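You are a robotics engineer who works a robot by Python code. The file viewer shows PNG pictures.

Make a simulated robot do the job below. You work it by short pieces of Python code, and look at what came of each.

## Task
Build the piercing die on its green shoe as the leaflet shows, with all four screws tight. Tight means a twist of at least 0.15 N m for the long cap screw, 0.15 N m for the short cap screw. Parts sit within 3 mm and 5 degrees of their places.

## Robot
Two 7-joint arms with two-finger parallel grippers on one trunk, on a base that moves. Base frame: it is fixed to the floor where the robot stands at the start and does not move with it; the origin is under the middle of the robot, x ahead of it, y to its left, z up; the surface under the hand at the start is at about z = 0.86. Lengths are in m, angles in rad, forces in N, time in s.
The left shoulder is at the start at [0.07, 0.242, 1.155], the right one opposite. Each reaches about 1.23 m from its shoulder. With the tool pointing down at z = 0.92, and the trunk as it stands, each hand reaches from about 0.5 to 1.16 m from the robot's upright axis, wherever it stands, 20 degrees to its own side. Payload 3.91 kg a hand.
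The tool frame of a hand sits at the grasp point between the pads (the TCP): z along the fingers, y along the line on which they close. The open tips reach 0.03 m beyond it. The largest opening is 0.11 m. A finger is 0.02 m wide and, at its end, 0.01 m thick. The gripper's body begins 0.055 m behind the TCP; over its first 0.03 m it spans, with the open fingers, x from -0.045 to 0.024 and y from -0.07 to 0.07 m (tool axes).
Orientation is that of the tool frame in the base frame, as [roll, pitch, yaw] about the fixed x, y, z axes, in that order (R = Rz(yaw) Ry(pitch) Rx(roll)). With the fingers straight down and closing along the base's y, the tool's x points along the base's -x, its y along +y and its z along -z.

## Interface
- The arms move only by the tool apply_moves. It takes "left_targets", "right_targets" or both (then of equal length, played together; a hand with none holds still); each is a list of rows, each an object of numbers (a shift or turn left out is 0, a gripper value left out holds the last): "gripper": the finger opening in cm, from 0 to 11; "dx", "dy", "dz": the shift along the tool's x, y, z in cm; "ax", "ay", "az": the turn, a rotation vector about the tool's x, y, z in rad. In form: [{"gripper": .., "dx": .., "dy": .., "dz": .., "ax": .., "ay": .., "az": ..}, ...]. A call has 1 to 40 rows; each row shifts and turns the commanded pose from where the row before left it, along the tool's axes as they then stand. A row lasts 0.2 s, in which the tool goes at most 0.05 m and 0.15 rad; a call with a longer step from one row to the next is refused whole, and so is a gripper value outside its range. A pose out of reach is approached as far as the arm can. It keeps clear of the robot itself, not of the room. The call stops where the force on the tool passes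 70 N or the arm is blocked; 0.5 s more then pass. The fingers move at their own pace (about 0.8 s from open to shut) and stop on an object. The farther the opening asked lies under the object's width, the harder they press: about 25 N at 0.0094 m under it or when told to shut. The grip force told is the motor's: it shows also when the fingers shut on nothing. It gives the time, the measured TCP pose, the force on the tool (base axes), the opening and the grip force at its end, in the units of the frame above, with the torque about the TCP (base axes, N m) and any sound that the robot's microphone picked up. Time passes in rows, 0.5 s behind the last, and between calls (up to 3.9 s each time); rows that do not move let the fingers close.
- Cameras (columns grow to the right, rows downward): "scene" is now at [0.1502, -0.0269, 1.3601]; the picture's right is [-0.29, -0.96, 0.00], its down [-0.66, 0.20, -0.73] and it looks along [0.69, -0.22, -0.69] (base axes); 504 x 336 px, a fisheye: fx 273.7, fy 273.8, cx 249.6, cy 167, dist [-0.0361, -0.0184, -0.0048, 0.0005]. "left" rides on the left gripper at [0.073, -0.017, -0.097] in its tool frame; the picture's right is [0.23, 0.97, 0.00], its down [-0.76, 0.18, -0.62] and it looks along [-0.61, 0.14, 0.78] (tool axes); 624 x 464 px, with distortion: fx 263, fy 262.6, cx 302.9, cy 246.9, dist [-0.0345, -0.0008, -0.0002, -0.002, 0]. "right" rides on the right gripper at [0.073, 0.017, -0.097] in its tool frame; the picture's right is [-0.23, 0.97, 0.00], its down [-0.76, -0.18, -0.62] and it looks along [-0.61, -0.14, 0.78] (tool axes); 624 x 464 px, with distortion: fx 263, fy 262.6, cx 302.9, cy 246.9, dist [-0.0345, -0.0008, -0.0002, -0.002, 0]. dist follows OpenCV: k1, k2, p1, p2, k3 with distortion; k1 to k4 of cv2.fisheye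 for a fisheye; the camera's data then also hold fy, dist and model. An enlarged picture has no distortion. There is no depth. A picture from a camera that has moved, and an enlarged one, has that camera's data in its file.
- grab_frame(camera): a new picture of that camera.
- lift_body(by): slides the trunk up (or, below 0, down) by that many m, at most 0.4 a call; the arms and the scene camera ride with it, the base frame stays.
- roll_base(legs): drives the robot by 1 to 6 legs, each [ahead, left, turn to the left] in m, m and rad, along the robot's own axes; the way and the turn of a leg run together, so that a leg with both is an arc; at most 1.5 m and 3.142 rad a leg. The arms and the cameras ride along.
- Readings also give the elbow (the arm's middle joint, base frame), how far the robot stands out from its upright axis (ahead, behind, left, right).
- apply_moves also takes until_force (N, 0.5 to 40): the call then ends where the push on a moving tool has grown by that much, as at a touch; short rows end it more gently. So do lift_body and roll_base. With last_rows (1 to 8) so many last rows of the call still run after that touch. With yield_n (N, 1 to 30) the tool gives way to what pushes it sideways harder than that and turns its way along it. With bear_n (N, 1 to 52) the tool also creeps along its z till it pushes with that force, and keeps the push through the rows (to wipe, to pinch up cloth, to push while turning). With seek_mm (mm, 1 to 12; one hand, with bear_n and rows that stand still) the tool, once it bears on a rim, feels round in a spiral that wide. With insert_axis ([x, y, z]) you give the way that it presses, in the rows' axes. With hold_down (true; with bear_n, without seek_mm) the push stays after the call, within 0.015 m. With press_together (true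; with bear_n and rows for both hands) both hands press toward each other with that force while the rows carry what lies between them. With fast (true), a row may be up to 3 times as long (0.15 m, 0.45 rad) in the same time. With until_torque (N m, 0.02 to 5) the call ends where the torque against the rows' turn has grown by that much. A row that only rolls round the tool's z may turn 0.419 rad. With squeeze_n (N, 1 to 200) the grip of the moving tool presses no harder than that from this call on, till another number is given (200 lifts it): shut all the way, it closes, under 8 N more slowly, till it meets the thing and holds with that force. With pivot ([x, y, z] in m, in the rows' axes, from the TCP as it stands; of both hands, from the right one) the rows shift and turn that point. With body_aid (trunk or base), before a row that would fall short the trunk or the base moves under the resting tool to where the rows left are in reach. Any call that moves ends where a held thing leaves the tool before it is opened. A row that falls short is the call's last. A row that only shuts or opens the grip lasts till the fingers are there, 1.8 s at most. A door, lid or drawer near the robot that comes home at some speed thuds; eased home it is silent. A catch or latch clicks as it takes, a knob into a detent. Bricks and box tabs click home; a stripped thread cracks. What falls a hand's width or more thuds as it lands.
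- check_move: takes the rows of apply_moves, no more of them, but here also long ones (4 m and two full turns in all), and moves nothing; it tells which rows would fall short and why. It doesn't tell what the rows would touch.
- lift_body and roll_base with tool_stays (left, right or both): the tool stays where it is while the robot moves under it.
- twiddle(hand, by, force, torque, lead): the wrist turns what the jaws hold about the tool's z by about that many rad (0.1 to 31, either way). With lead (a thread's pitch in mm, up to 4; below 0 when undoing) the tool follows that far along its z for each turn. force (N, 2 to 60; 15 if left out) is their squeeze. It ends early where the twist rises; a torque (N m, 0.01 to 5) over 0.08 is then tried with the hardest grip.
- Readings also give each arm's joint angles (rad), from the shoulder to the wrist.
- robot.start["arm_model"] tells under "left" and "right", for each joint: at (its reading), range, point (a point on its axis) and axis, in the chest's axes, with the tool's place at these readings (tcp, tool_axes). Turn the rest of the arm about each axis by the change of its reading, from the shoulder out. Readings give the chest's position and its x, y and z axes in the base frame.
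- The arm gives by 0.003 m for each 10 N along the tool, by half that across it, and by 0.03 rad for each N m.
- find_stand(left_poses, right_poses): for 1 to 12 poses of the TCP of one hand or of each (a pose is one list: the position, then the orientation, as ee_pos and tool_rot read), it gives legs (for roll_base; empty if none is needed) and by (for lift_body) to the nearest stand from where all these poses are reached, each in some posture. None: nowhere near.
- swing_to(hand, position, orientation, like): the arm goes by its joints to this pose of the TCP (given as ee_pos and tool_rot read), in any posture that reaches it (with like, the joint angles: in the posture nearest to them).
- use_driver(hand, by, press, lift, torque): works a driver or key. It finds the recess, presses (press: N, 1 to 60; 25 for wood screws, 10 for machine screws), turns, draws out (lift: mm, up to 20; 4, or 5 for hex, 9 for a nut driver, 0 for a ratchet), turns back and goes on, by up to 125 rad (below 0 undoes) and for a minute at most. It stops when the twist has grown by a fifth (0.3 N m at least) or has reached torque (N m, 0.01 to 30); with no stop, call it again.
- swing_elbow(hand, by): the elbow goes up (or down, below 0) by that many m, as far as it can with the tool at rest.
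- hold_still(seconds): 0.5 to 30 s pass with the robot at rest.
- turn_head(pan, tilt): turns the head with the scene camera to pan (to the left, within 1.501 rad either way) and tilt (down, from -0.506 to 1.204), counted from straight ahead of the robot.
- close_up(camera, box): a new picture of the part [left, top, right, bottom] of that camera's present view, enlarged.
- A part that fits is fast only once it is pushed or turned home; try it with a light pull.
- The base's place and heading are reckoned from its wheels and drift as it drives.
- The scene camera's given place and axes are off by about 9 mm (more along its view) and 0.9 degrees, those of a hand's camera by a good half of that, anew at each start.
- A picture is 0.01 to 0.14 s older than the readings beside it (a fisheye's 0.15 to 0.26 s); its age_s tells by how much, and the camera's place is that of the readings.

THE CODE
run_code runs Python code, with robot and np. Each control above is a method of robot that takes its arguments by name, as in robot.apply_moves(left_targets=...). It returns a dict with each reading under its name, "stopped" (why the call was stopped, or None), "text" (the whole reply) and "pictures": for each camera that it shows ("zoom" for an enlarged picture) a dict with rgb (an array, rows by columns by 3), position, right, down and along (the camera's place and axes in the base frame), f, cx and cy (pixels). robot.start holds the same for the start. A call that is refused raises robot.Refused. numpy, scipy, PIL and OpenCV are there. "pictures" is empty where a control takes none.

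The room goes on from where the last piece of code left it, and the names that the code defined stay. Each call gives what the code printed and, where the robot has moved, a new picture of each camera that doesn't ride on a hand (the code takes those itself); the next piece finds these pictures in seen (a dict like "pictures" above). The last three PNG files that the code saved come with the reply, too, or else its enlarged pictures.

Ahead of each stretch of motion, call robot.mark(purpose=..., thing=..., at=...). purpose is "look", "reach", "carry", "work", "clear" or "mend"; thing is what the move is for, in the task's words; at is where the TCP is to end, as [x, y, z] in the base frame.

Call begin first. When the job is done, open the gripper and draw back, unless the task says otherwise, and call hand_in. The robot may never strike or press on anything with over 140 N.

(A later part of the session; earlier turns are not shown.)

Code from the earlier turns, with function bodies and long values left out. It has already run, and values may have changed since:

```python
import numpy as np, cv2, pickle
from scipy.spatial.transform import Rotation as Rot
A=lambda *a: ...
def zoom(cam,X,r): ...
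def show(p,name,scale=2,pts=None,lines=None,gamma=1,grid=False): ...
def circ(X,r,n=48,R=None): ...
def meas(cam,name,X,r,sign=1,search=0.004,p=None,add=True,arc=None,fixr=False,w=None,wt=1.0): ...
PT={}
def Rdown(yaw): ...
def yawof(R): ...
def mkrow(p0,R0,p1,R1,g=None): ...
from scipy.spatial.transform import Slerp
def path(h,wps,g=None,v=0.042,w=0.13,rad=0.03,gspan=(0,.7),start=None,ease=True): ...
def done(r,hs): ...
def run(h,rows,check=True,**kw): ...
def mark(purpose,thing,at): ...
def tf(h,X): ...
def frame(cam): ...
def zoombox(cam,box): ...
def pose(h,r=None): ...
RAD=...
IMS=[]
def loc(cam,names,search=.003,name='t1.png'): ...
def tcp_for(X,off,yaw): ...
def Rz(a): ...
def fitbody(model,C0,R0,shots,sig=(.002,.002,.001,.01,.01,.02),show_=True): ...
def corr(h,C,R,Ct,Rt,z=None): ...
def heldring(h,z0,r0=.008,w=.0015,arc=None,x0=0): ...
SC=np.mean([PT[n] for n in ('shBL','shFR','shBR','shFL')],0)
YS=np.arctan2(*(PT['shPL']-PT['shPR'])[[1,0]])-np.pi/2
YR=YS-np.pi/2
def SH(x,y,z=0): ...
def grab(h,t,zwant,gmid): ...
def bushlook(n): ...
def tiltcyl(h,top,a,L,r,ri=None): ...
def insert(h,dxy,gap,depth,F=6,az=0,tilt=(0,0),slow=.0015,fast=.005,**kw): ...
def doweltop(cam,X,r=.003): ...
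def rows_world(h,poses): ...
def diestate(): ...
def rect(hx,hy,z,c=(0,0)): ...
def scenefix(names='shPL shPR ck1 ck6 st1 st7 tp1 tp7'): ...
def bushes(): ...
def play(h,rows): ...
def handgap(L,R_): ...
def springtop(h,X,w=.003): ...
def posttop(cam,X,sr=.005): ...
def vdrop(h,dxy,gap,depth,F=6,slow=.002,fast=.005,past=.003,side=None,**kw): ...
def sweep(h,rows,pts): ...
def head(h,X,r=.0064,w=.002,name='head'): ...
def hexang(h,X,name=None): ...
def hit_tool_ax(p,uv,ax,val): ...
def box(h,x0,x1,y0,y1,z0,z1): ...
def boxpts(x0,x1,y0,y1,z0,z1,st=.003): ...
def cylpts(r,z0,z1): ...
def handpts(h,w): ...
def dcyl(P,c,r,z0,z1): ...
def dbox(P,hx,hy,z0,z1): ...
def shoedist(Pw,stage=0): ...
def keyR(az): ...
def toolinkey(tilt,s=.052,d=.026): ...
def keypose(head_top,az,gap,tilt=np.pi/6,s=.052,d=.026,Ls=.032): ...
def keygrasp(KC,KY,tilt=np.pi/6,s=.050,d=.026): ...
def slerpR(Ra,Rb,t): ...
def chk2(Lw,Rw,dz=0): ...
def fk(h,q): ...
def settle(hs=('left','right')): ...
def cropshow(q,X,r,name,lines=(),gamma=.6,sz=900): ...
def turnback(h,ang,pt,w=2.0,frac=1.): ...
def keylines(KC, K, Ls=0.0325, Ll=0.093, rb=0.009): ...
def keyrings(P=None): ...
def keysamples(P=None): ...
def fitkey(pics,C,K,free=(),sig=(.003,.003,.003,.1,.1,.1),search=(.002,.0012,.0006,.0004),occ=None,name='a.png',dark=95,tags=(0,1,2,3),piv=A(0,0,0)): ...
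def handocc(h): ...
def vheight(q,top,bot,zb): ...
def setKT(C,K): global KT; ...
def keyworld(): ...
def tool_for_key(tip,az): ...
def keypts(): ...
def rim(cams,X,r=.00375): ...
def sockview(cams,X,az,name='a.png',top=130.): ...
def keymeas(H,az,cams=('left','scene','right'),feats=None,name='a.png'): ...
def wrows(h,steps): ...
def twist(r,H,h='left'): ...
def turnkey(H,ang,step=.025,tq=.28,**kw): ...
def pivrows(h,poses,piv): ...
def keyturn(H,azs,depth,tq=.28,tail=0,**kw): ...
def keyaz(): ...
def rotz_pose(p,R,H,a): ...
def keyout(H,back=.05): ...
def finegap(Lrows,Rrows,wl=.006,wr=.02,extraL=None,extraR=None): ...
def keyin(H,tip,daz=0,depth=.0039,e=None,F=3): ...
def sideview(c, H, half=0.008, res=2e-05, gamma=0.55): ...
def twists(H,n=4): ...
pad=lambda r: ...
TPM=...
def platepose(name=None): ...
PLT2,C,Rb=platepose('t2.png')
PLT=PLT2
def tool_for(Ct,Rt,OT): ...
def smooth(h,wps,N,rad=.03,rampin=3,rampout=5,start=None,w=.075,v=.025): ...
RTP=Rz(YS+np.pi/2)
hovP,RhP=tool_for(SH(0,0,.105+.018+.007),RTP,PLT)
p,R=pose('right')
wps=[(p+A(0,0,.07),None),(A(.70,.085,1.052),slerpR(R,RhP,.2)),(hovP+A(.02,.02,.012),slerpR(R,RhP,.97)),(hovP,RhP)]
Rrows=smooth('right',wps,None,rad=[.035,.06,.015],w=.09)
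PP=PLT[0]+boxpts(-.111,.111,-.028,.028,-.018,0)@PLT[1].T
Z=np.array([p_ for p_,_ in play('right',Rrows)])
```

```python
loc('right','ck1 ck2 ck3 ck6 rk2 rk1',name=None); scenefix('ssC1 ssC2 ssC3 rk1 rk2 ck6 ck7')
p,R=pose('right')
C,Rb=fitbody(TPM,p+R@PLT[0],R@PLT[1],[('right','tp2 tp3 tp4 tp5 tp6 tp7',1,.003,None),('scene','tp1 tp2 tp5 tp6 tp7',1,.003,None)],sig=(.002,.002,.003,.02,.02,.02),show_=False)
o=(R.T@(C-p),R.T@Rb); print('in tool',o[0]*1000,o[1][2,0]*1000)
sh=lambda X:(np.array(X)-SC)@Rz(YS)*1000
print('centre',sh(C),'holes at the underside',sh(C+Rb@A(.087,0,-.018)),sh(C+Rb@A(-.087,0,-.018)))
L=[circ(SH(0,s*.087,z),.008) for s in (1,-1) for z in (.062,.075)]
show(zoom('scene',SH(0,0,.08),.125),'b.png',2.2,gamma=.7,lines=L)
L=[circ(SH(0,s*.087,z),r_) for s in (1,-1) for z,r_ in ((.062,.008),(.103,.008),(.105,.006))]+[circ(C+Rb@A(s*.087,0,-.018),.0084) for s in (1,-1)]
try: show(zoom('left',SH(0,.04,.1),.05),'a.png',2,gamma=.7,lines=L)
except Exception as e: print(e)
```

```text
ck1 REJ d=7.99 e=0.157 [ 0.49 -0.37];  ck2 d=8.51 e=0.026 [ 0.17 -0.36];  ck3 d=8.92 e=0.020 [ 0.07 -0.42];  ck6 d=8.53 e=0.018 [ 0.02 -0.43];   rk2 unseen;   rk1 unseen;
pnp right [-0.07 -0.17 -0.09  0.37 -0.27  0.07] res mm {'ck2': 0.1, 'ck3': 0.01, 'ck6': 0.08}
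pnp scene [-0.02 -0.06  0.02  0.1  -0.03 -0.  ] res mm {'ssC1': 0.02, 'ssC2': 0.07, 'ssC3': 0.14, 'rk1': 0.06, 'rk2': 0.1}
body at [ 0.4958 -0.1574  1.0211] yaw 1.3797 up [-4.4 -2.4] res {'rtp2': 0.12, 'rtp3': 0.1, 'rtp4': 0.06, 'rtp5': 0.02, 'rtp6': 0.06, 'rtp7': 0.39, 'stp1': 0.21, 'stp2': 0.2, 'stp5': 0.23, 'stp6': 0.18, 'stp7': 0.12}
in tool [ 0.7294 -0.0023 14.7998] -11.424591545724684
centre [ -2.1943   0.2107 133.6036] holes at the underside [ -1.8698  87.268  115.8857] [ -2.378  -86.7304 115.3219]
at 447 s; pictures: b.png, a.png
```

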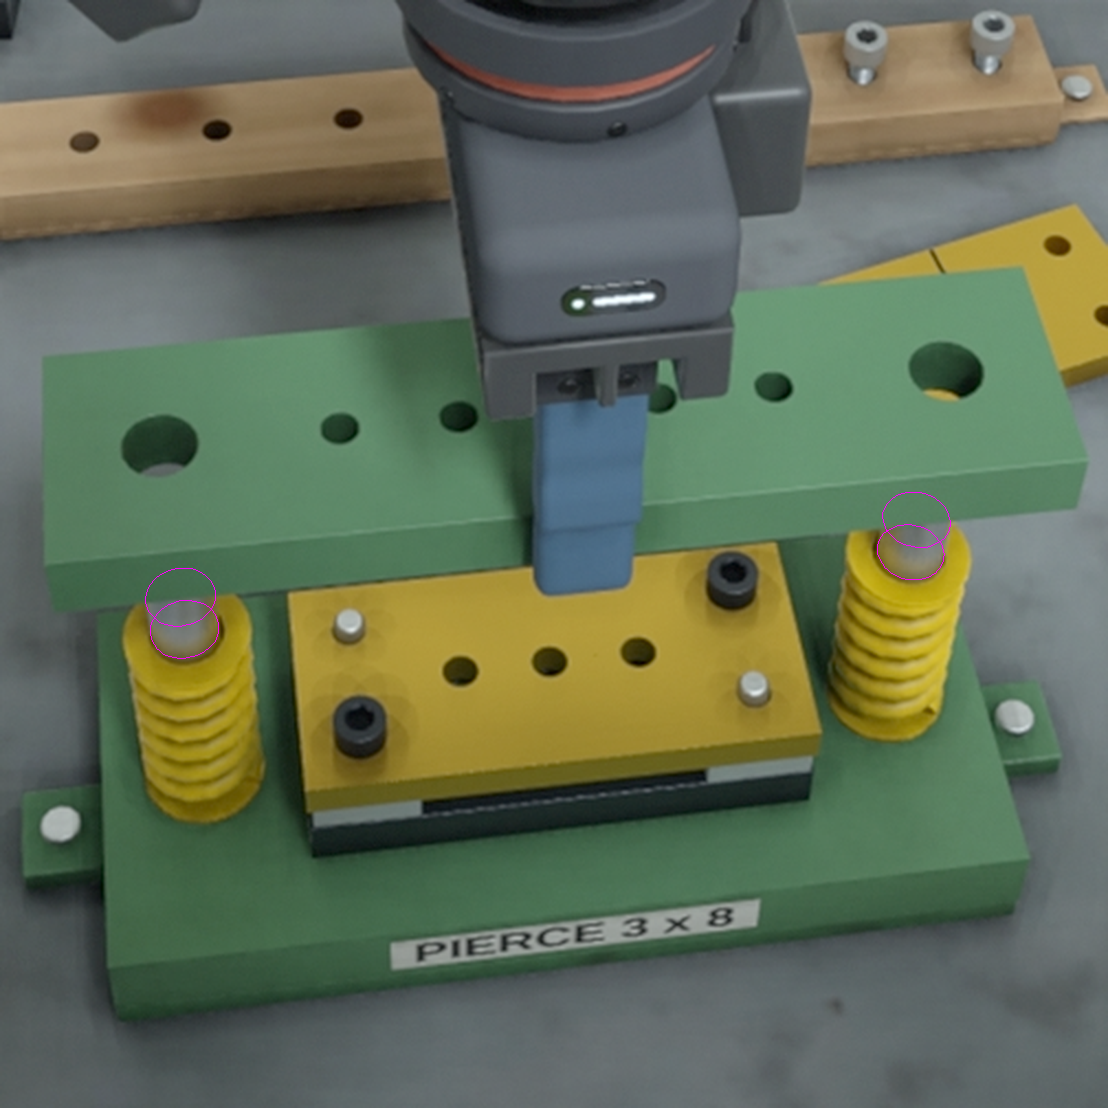

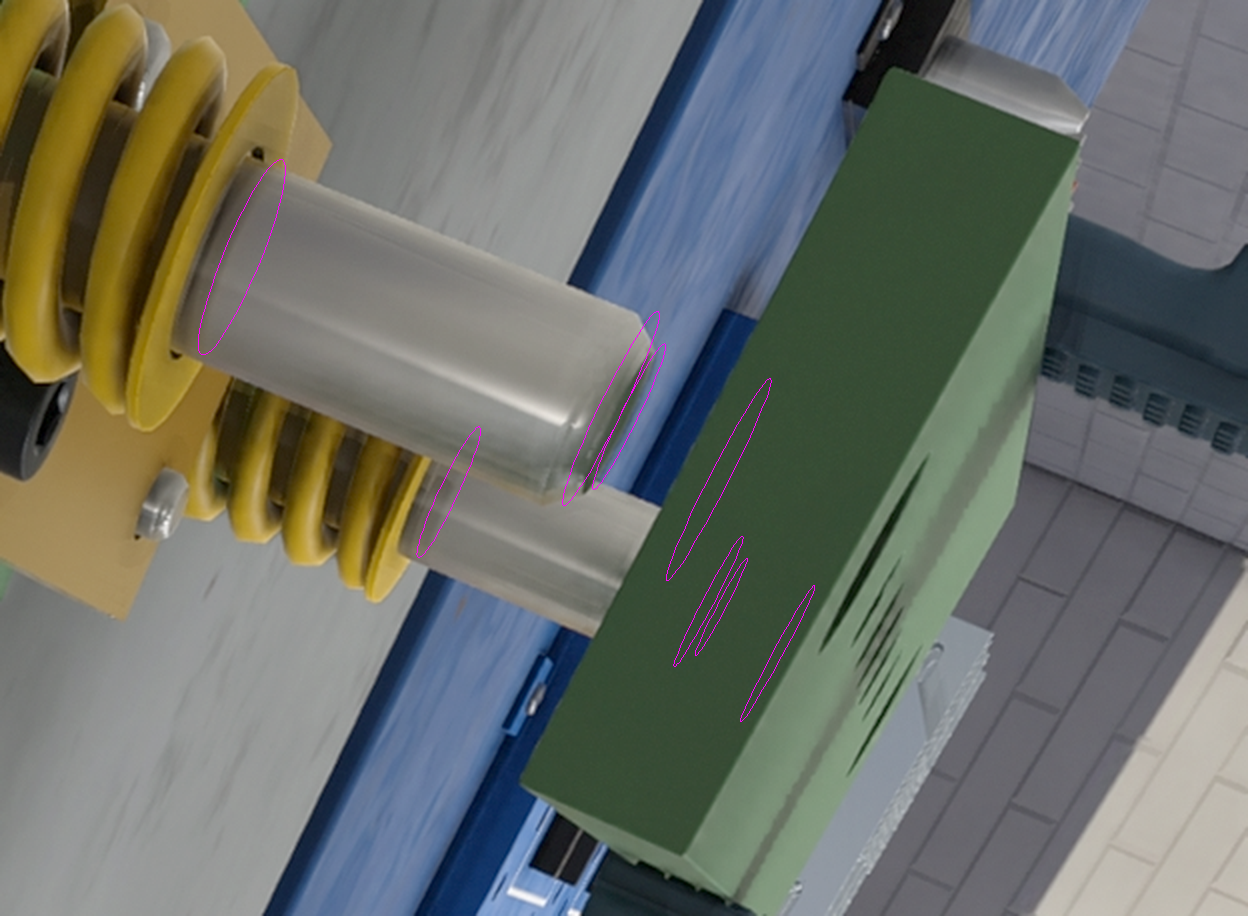

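```python
pt,Rt=corr('right',C,Rb,SH(0,0,(C-SC)[2]),Rz(YS+np.pi/2)@Rot.from_matrix(Rz(-np.arctan2(Rb[1,0],Rb[0,0]))@Rb).as_matrix())
p,R=pose('right'); print((pt-p)*1000,Rot.from_matrix(Rt@R.T).as_rotvec()*1000)
dzs=[.0015,.004,.007,.0095,.0115,.0135,.016,.020,.025,.030,.035,.040,.045,.050,.054,.057,.059]
rows=[];pa,Ra=p,R
for i,d in enumerate(dzs):
    t=min(1,(i+1)/2); q=p+(pt-p)*t-A(0,0,d); R1=slerpR(R,Rt,t); rows.append(mkrow(pa,Ra,q,R1)); pa,Ra=q,R1
mark('carry','green top plate',pa)
r=run('right',rows,until_force=7)
def platenow():
    loc('right','ck1 ck2 ck3 ck6',name=None); scenefix('rk1 rk2 ck6 ck7')
    p,R=pose('right')
    C,Rb=fitbody(TPM,p+R@PLT[0],R@PLT[1],[('right','tp2 tp3 tp4 tp5 tp6',1,.003,None),('scene','tp2 tp5 tp6',1,.003,None)],sig=(.002,.002,.003,.02,.02,.02),show_=False)
    print('centre',sh(C),'in tool',R.T@(C-p)*1000); return C,Rb
C,Rb=platenow()
show(zoom('scene',SH(0,0,.06),.125),'b.png',2,gamma=.7)
```

```text
[ 2.1178 -0.618   0.    ] [ 0.     -0.      2.9204]
R p=[ 0.4981 -0.1581  0.9806] yaw=-1.7546 lean=(0.0029,-0.0097) F=[0.0, -0.1, -15.1] M=[-0.03, 0.01, -0.01] w=0.0559 gf=25.1 q=[ 1.22  0.92 -1.48  2.41 -1.87  1.6   0.09]
  t=450.9 stopped=stopped in row 17 (right hand): the force on the tool changed by as much as was asked; the commanded pose now lies on the row's line, as far along as the tool got {"right joints allow a turn about the tool's z of": [2.967, -3.142], 'stopped in row 17 (right hand)': "the force on the tool changed by as much as was asked; the commanded pose now lies on the row's line, as far along as the tool got"}
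  ck1 REJ d=8.67 e=0.277 [ 4.31 -1.1 ];  ck2 REJ d=8.36 e=0.271 [ 0.98 -2.63];  ck3 REJ d=9.21 e=0.341 [-1.28  2.39];  ck6 d=8.52 e=0.015 [-0.04  0.33];
pnp right [ 0.03  0.13 -0.   -0.29  0.07  0.19] res mm {'ck6': 0.01}
pnp scene [ 0.05  0.   -0.   -0.    0.1  -0.  ] res mm {'rk1': 0.1, 'ck7': 0.16}
body at [ 0.4988 -0.1584  0.9653] yaw 1.3867 up [-1.8  0.6] res {'rtp2': 0.03, 'rtp3': 0.03, 'rtp4': 0.09, 'rtp5': 0.06, 'rtp6': 0.07, 'stp2': 0.17, 'stp5': 0.22, 'stp6': 0.2}
centre [ 0.9451 -0.2127 77.8425] in tool [ 0.3965 -0.1017 15.3742]
at 451 s; pictures: scene, b.png
```

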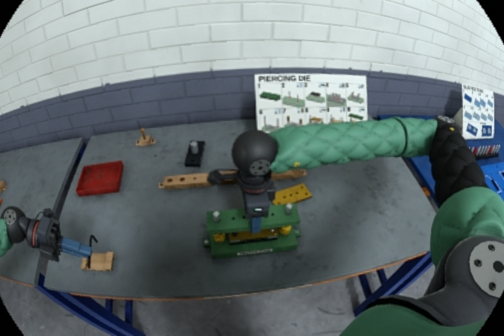

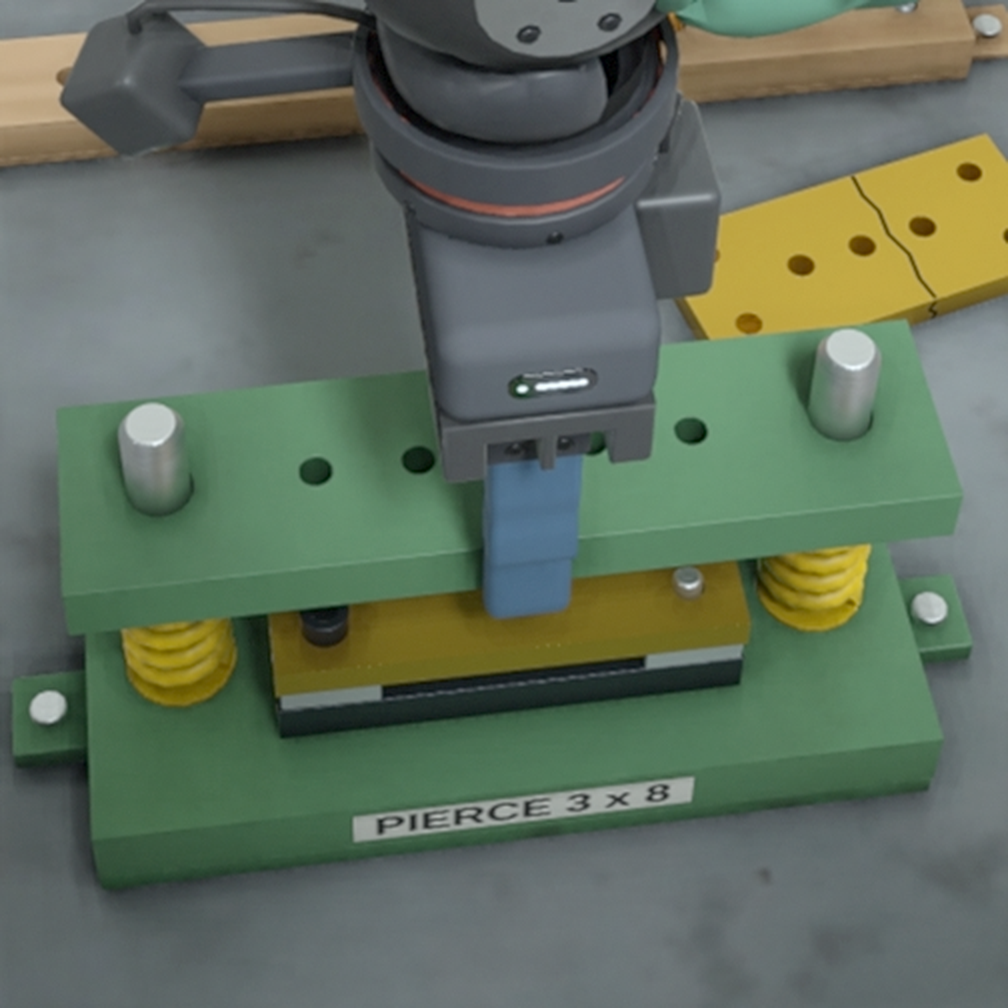

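```python
r=run('right',wrows('right',[A(0,0,-.0015)]*3)+[dict(dz=0)]*2); print(r['right_mean force'])
C,Rb=platenow()
show(frame('right'),'a.png',2,gamma=.7)
```

```text
R p=[ 0.4979 -0.1585  0.9805] yaw=-1.7536 lean=(-0.0011,-0.0090) F=[-2.4, 0.1, -3.5] M=[0.02, 0.16, 0.02] w=0.0559 gf=24.6 q=[ 1.22  0.92 -1.48  2.4  -1.87  1.6   0.08]
  t=452.0 stopped=None {'left_mean force': [0.51, 0.46, -0.58], 'right_mean force': [-2.42, -0.12, -3.39], "right joints allow a turn about the tool's z of": [2.967, -3.142]}
[-2.42, -0.12, -3.39]
  ck1 REJ d=9.19 e=0.340 [ 4.02 -1.47];  ck2 REJ d=7.60 e=0.297 [-0.14 -3.25];  ck3 REJ d=9.03 e=0.319 [-0.95  1.7 ];  ck6 d=8.55 e=0.018 [-0.16 -0.28];
pnp right [ 0.05 -0.14 -0.05  0.33  0.19 -0.18] res mm {'ck6': 0.01}
pnp scene [ 0.02 -0.04  0.    0.08  0.04  0.  ] res mm {'rk1': 0.13, 'ck7': 0.1}
body at [ 0.4982 -0.1586  0.9656] yaw 1.3888 up [ 1.9 -1.4] res {'rtp2': 0.03, 'rtp3': 0.03, 'rtp4': 0.1, 'rtp5': 0.05, 'rtp6': 0.05, 'stp2': 0.1, 'stp5': 0.1, 'stp6': 0.14}
centre [ 0.4162 -0.4574 78.1052] in tool [ 0.4802 -0.0868 15.2577]
at 452 s; pictures: scene, a.png
```

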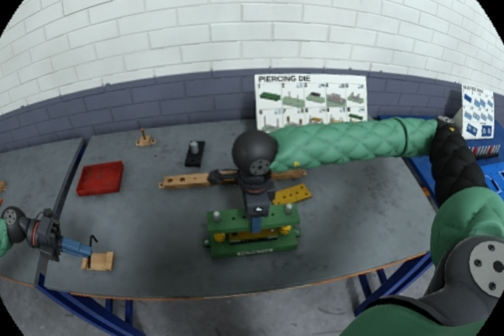

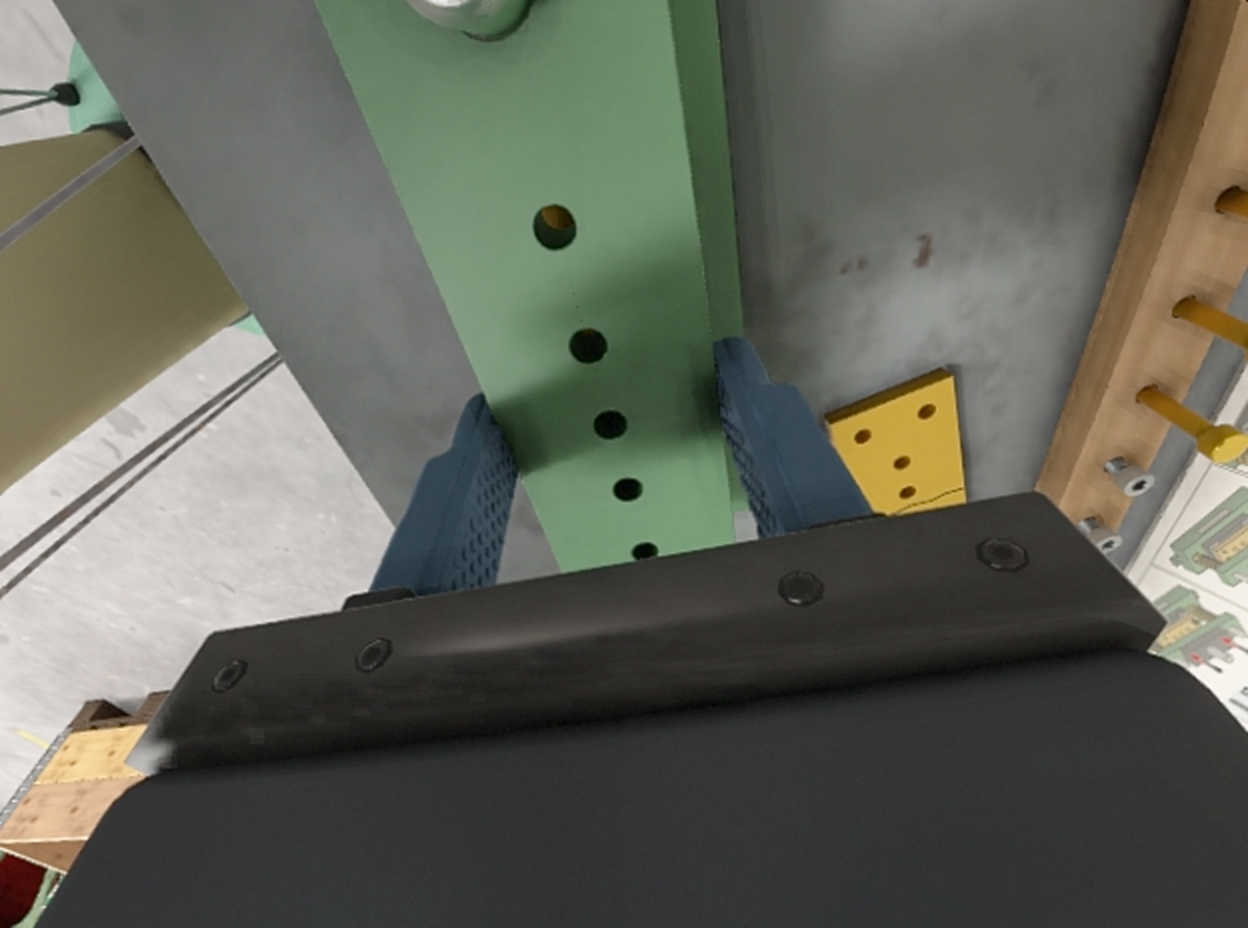

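```python
show(zoombox('scene',[252,70,372,165]),'a.png',2.4)
show(zoom('scene',A(.708,-.29,.9),.1),'b.png',2)
print({k:PT[k] for k in PT if k.startswith(('pu','hS','kh','rk'))},{k:RAD[k] for k in RAD if k.startswith(('pu','hS','kh','rk'))})
```

```text
{'hS2': array([ 0.6908, -0.3723,  0.8965]), 'hS1': array([ 0.6986, -0.3325,  0.8965]), 'kh1': array([ 0.8402, -0.0587,  0.8771]), 'pu1': array([ 0.7224, -0.2114,  0.9219]), 'pu2': array([ 0.7147, -0.2524,  0.9219]), 'pu3': array([ 0.7071, -0.2926,  0.9219]), 'rk1': array([ 0.7529, -0.0508,  0.8788]), 'rk2': array([ 0.7452, -0.091 ,  0.8788])} {'kh1': 0.0046, 'rk1': 0.00465, 'rk2': 0.00465}
at 452 s; pictures: a.png, b.png
```

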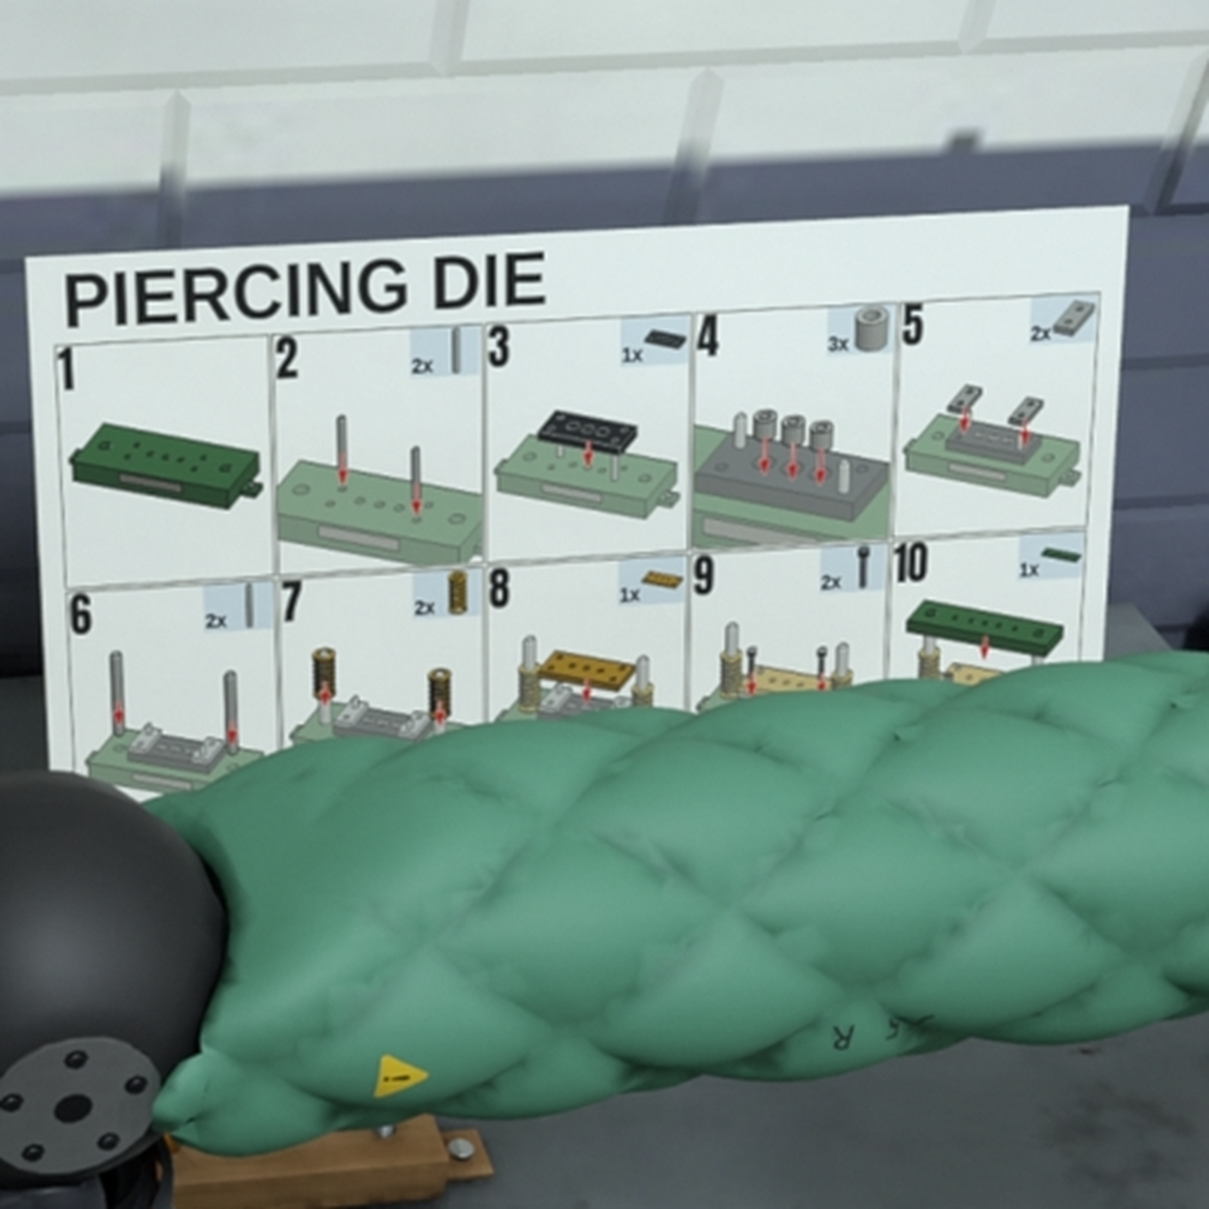

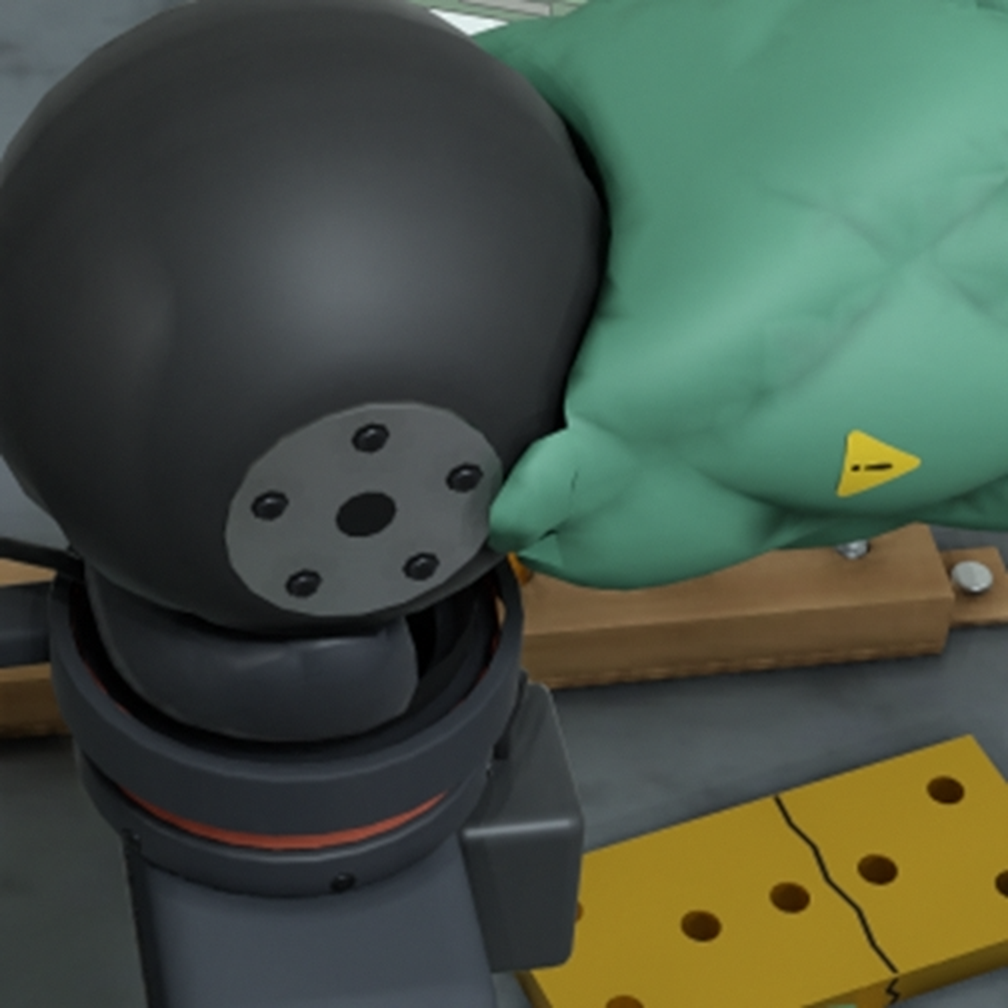

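```python
def toprack(h,X,zt=.029,rise=.035,g0=None,g=2.6,over=None,yaw=None):
    p,R=pose(h); yaw=YR if yaw is None else yaw; tgt=X+A(0,0,zt); u=tgt-p; u[2]=0; u/=np.linalg.norm(u)
    zc=max(p[2]+rise,over or 0)
    rows=[dict(gripper=g0)] if g0 else []
    rows+=path(h,[(A(p[0],p[1],zc),None),(A(*(tgt-u*.025)[:2],max(tgt[2]+.035,zc-.02)),yaw),(tgt,yaw)],g=g,rad=[.014,.025],gspan=(.45,1))
    return rows,tgt
rows,tgt=toprack('right',PT['pu1'],g0=7.2,rise=.036)
HR=np.vstack(list(handpts('right',.072).values()))
print([round(shoedist(p_+HR@R_.T,1)[0]*1e3) for p_,R_ in play('right',rows)],[r_.get('gripper') for r_ in rows])
mark('reach','punch (first)',tgt)
r=run('right',rows+[dict(dz=0)])
scenefix('rk1 rk2 ck1 ck2 ck6 ck7')
C,Rb=fitbody(TPM,SH(0,0,.078),RTP,[('scene','tp2 tp3 tp4 tp5 tp6',1,.003,None)],sig=(.002,.002,.0001,.001,.001,.02),show_=False); print(sh(C))
show(frame('right'),'a.png',2,gamma=.7)
```

```text
[7, 7, 10, 18, 15, 32, 68, 102, 95, 72, 62] [7.2, None, None, None, None, 2.6, 2.6, 2.6, 2.6, 2.6]
R p=[ 0.7226 -0.2123  0.9471] yaw=-1.7626 lean=(0.0047,0.0001) F=[0.9, -0.4, 0.2] M=[-0.03, -0.06, 0.0] w=0.0262 gf=0.0 q=[ 1.25  0.86 -1.45  1.91 -1.82  1.52 -0.33]
  t=455.0 stopped=None {"right joints allow a turn about the tool's z of": [3.316, -2.618]}
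pnp scene [-0.03 -0.03  0.02  0.07 -0.06  0.  ] res mm {'rk1': 0.17, 'rk2': 0.03, 'ck1': 0.14, 'ck2': 0.03, 'ck6': 0.13, 'ck7': 0.02}
body at [ 0.4985 -0.1587  0.9655] yaw 1.3871 up [0. 0.] res {'stp2': 0.01, 'stp3': 0.06, 'stp4': 0.04, 'stp5': 0.02, 'stp6': 0.02}
[ 0.7495 -0.5874 78.0024]
at 455 s; pictures: scene, a.png
```

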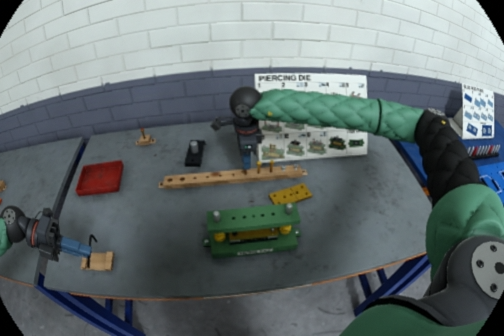

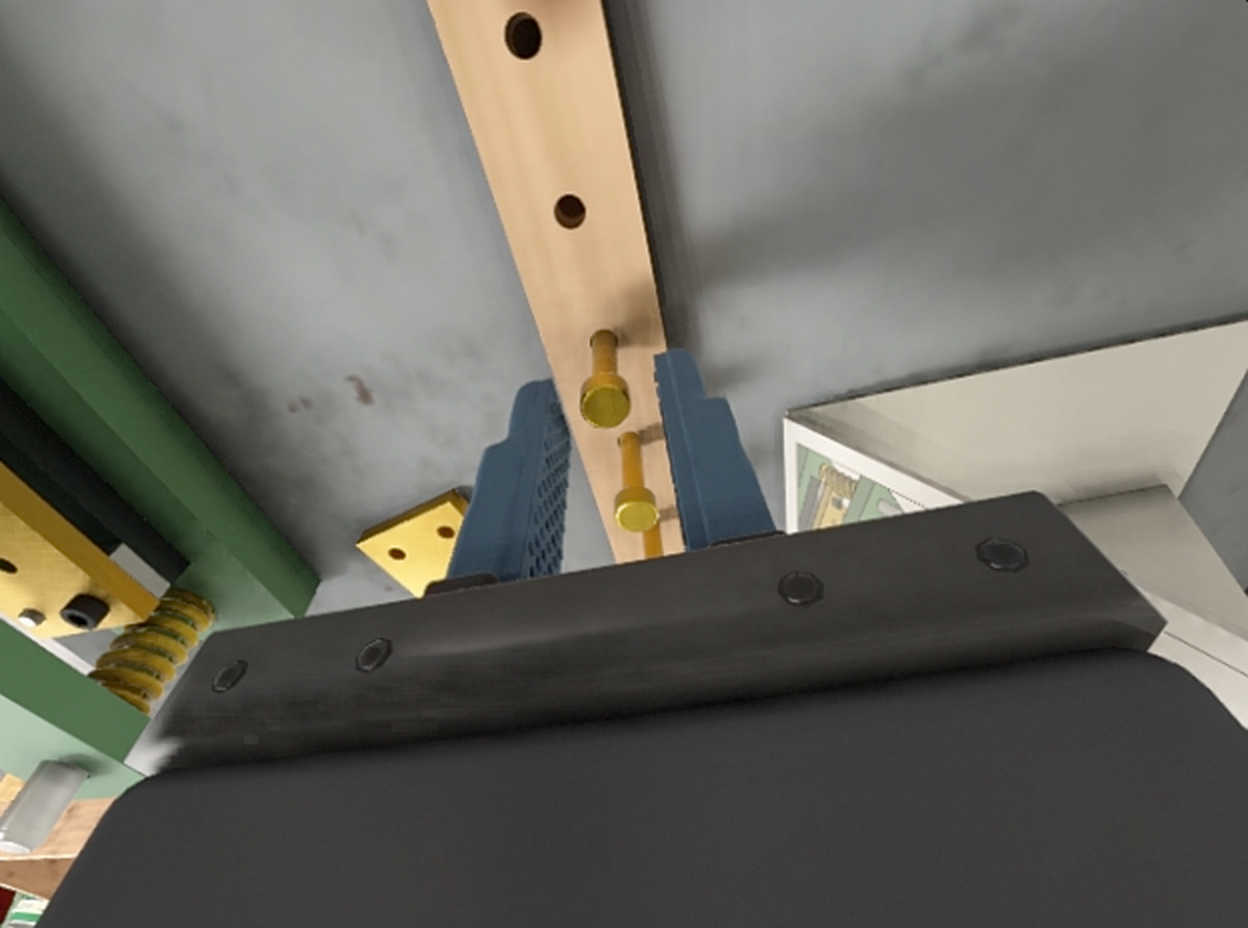

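```python
scenefix('rk1 rk2 ck1 ck2 ck6 ck7')
for n,X in (('rk3',A(.7375,-.1312,.8788)),('rk4',A(.7298,-.1715,.8788))):
    PT[n]=meas('scene',n,X,.00465,add=False); RAD[n]=.00465
loc('right','rk3 rk4 ck1 ck2',name=None)
Xp=head('right',PT['pu1'],r=.0066); print(tf('right',Xp)*1000)
IMS.clear()
q=zoom('right',Xp-A(0,0,.015),.022); cropshow(q,Xp-A(0,0,.015),.022,'a.png',[circ(Xp,.0066),circ(Xp-A(0,0,.005),.0066),circ(A(Xp[0],Xp[1],.8788),.004)])
def shl(pts): return [SH(*p_) for p_ in pts]
L=[shl([(-.028,.111,.078),(.028,.111,.078),(.028,.111,.06),(-.028,.111,.06),(-.028,.111,.078)]),shl([(-.028,.061,.0318),(.028,.061,.0318),(.028,.061,.0218),(-.028,.061,.0218),(-.028,.061,.0318)]),shl([(-.028,.111,.078),(-.028,-.111,.078),(.028,-.111,.078),(.028,.111,.078)])]
show(zoom('left',SH(0,.08,.055),.055),'b.png',2,gamma=.7,lines=L)
show(zoom('scene',SH(0,0,.055),.12),'c.png',2.4,gamma=.7,lines=L+[circ(SH(0,y,.078),.0044) for y in (-.048,-.022,0,.022,.048)]+[shl([(-.028,.061,.0318),(-.028,-.061,.0318),(.028,-.061,.0318)])])
```

```text
pnp scene [-0.03 -0.03  0.02  0.06 -0.06 -0.  ] res mm {'rk1': 0.15, 'rk2': 0.06, 'ck1': 0.12, 'ck2': 0.05, 'ck6': 0.16, 'ck7': 0.03}
scene  rk3      [ 0.7377 -0.1313  0.8788] d=9.21 e=0.069 vs PT 
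scene  rk4      [ 0.7299 -0.1717  0.8788] d=9.19 e=0.075 vs PT 
  rk3 d=9.41 e=0.013 [-0.33 -0.15];  rk4 d=9.41 e=0.013 [-0.26 -0.16];  ck1 REJ d=9.22 e=0.257 [1.7  2.85];  ck2 REJ d=9.44 e=0.264 [-1.17 -2.87];
pnp right [ 0.17 -0.16 -0.13  0.28 -0.04  0.46] res mm {'rk3': 0.03, 'rk4': 0.03}
right  head     [ 0.7222 -0.2122  0.9219] d=13.86 e=0.074 vs PT 
right  head     [ 0.7222 -0.2123  0.9219] d=13.91 e=0.063 vs PT 
[ 0.1199 -1.3698 25.7715]
at 455 s; pictures: a.png, b.png, c.png
```

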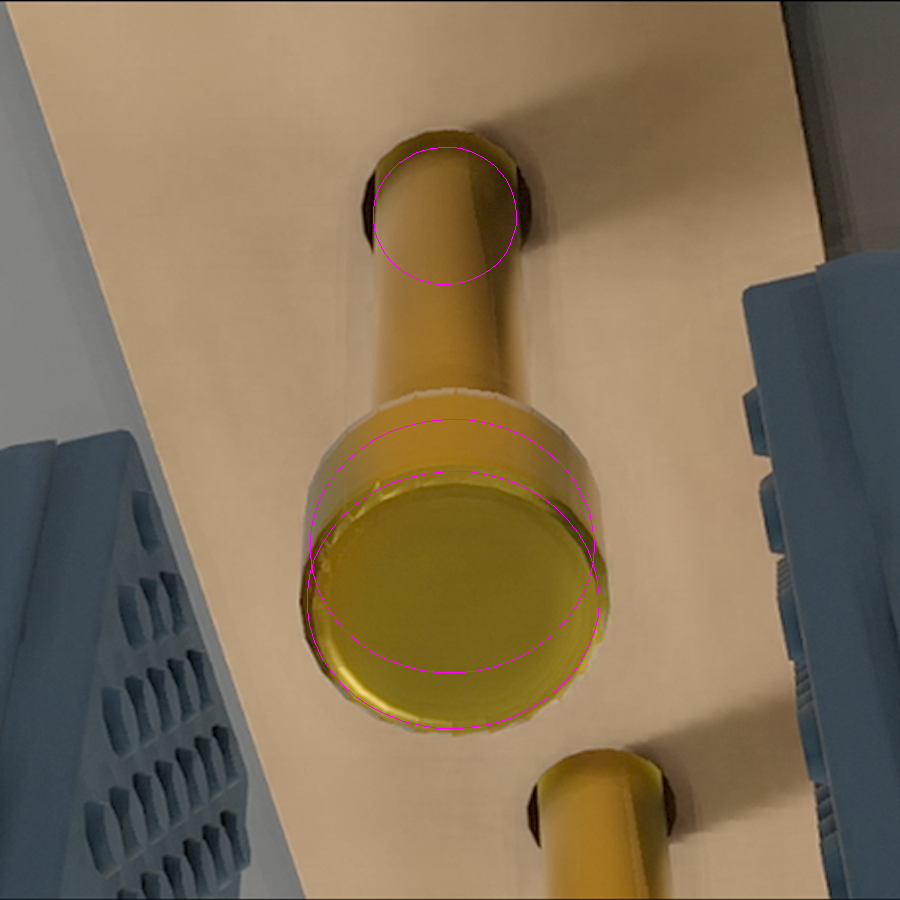

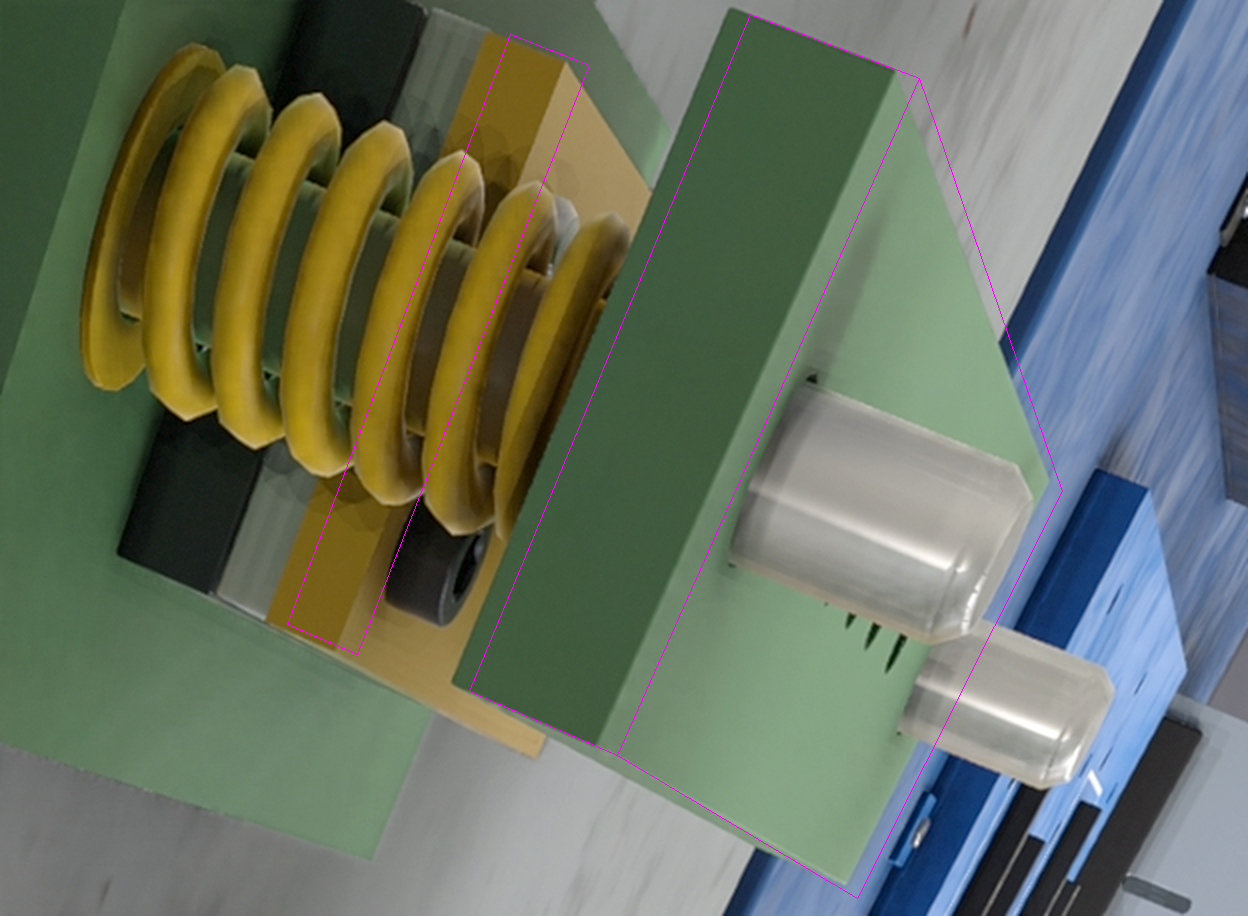

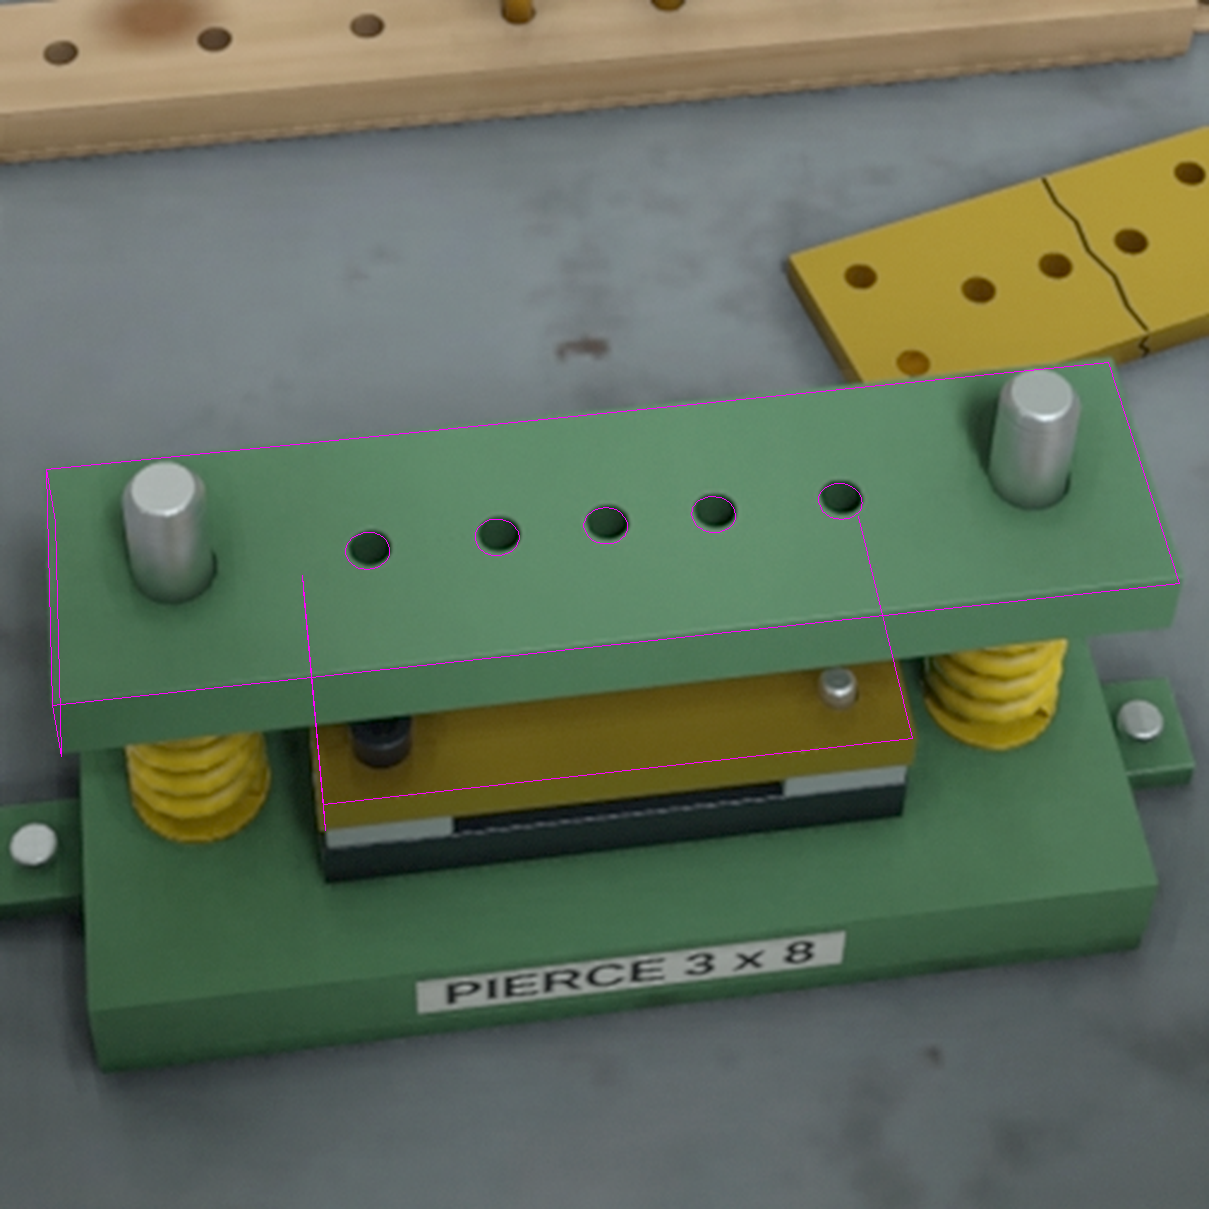

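```python
TPo=A(.0007,-.00055,0); TPyaw=.0044
def TH(y,z=.078): return SH(TPo[0]-TPyaw*y,TPo[1]+y,z)
def gripat(h,X,zt,thing,gmid=2.0):
    t=tf(h,X); p,R=pose(h); R1=Rdown(yawof(R)); q=X+A(0,0,zt); mark('reach',thing,q)
    r=run(h,[mkrow(p,R,q,R1,gmid),dict(dz=0),dict(gripper=0.)],squeeze_n=200); return r
r=gripat('right',Xp,.023,'punch (first)')
o=heldring('right',.023,r0=.007,w=.0012); IMS.clear()
loc('right','rk3 rk4',name=None); print(tf('right',Xp)*1000)
```

```text
R p=[ 0.7218 -0.2106  0.9458] yaw=-1.7636 lean=(0.0028,-0.0046) F=[-0.2, -1.4, 3.3] M=[-0.09, -0.02, 0.02] w=0.0126 gf=24.9 q=[ 1.25  0.86 -1.46  1.91 -1.82  1.52 -0.33]
  t=456.7 stopped=None {'left_mean force': [-0.07, -0.07, -0.26], 'right_mean force': [0.17, 0.13, 0.76], "right joints allow a turn about the tool's z of": [3.316, -2.618]}
held ring in tool [-0.28 -0.3  23.  ] d=12.91 e=0.102
  rk3 d=9.47 e=0.015 [-0.05  0.72];  rk4 d=9.46 e=0.015 [-0.05  0.51];
pnp right [ 0.2   0.1   0.61 -0.64  0.19  0.33] res mm {'rk3': 0.06, 'rk4': 0.05}
[-0.1151 -0.2312 24.3459]
at 457 s; pictures: scene, 3878_zoom.png, 3880_zoom.png, 3882_zoom.png
```

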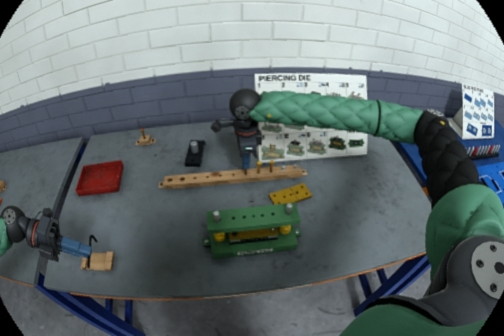

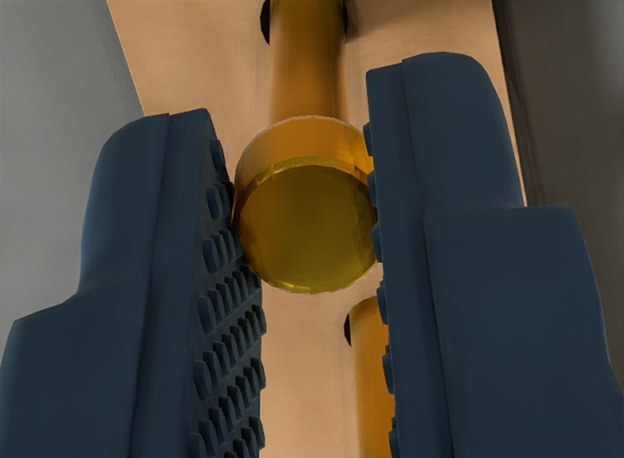

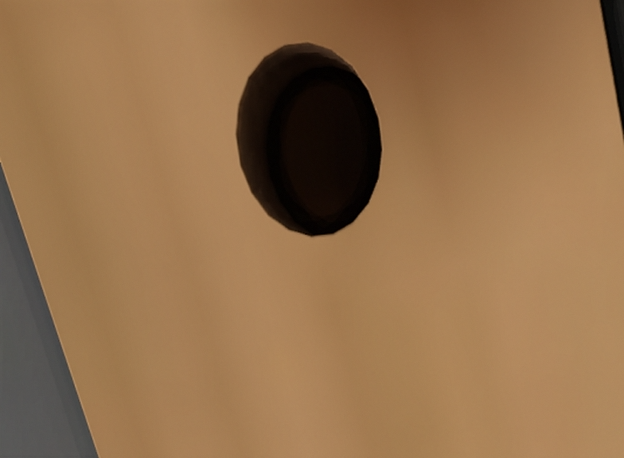

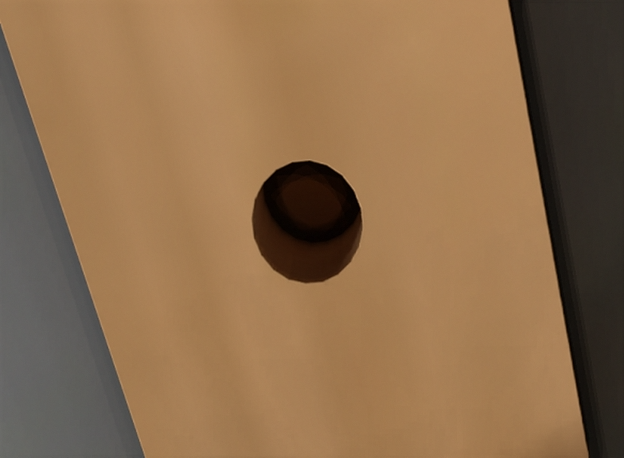

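```python
def carrypin(h,H,tipT,gap=.006,thing='',out=.028,yaw=None,clear=.016):
    yaw=YR if yaw is None else yaw; p,R=pose(h); hov=tcp_for(H+A(0,0,gap),tipT,yaw); u=hov-p; u[2]=0; u/=np.linalg.norm(u)
    rows=path(h,[(p+A(0,0,out),None),(p+A(0,0,max(out+.02,(hov[2]-p[2])*.7))+u*.02,None),(hov-u*.05+A(0,0,clear),yaw),(hov,yaw)],rad=[.01,.03,.03])
    mark('carry',thing,hov); return rows,hov
H=TH(.022); tipT=A(0,0,.0833)
rows,hov=carrypin('right',H,tipT,thing='punch (first)')
pin=cylpts(.004,.03,.0833); HR=np.vstack(list(handpts('right',.013).values())+[pin])
print([round(shoedist(p_+HR@R_.T,1)[0]*1e3) for p_,R_ in play('right',rows)])
r=run('right',rows+[dict(dz=0)]*2)
show(frame('right'),'a.png',2,gamma=.7); show(zoom('scene',H+A(0,0,.02),.05),'b.png',2,gamma=.7)
```

```text
[4, 26, 62, 87, 98, 82, 47, 18, 10, 6]
R p=[ 0.4989 -0.1364  1.0545] yaw=-1.7626 lean=(-0.0024,0.0015) F=[0.3, -0.3, 0.8] M=[-0.03, 0.01, 0.02] w=0.0126 gf=24.8 q=[ 1.31  0.88 -1.4   2.42 -1.71  1.67  0.15]
  t=459.1 stopped=None {'left_mean force': [-0.05, -0.02, -0.06], 'right_mean force': [-0.43, 0.09, -0.58], "right joints allow a turn about the tool's z of": [2.793, -3.142]}
at 459 s; pictures: scene, a.png, b.png
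```

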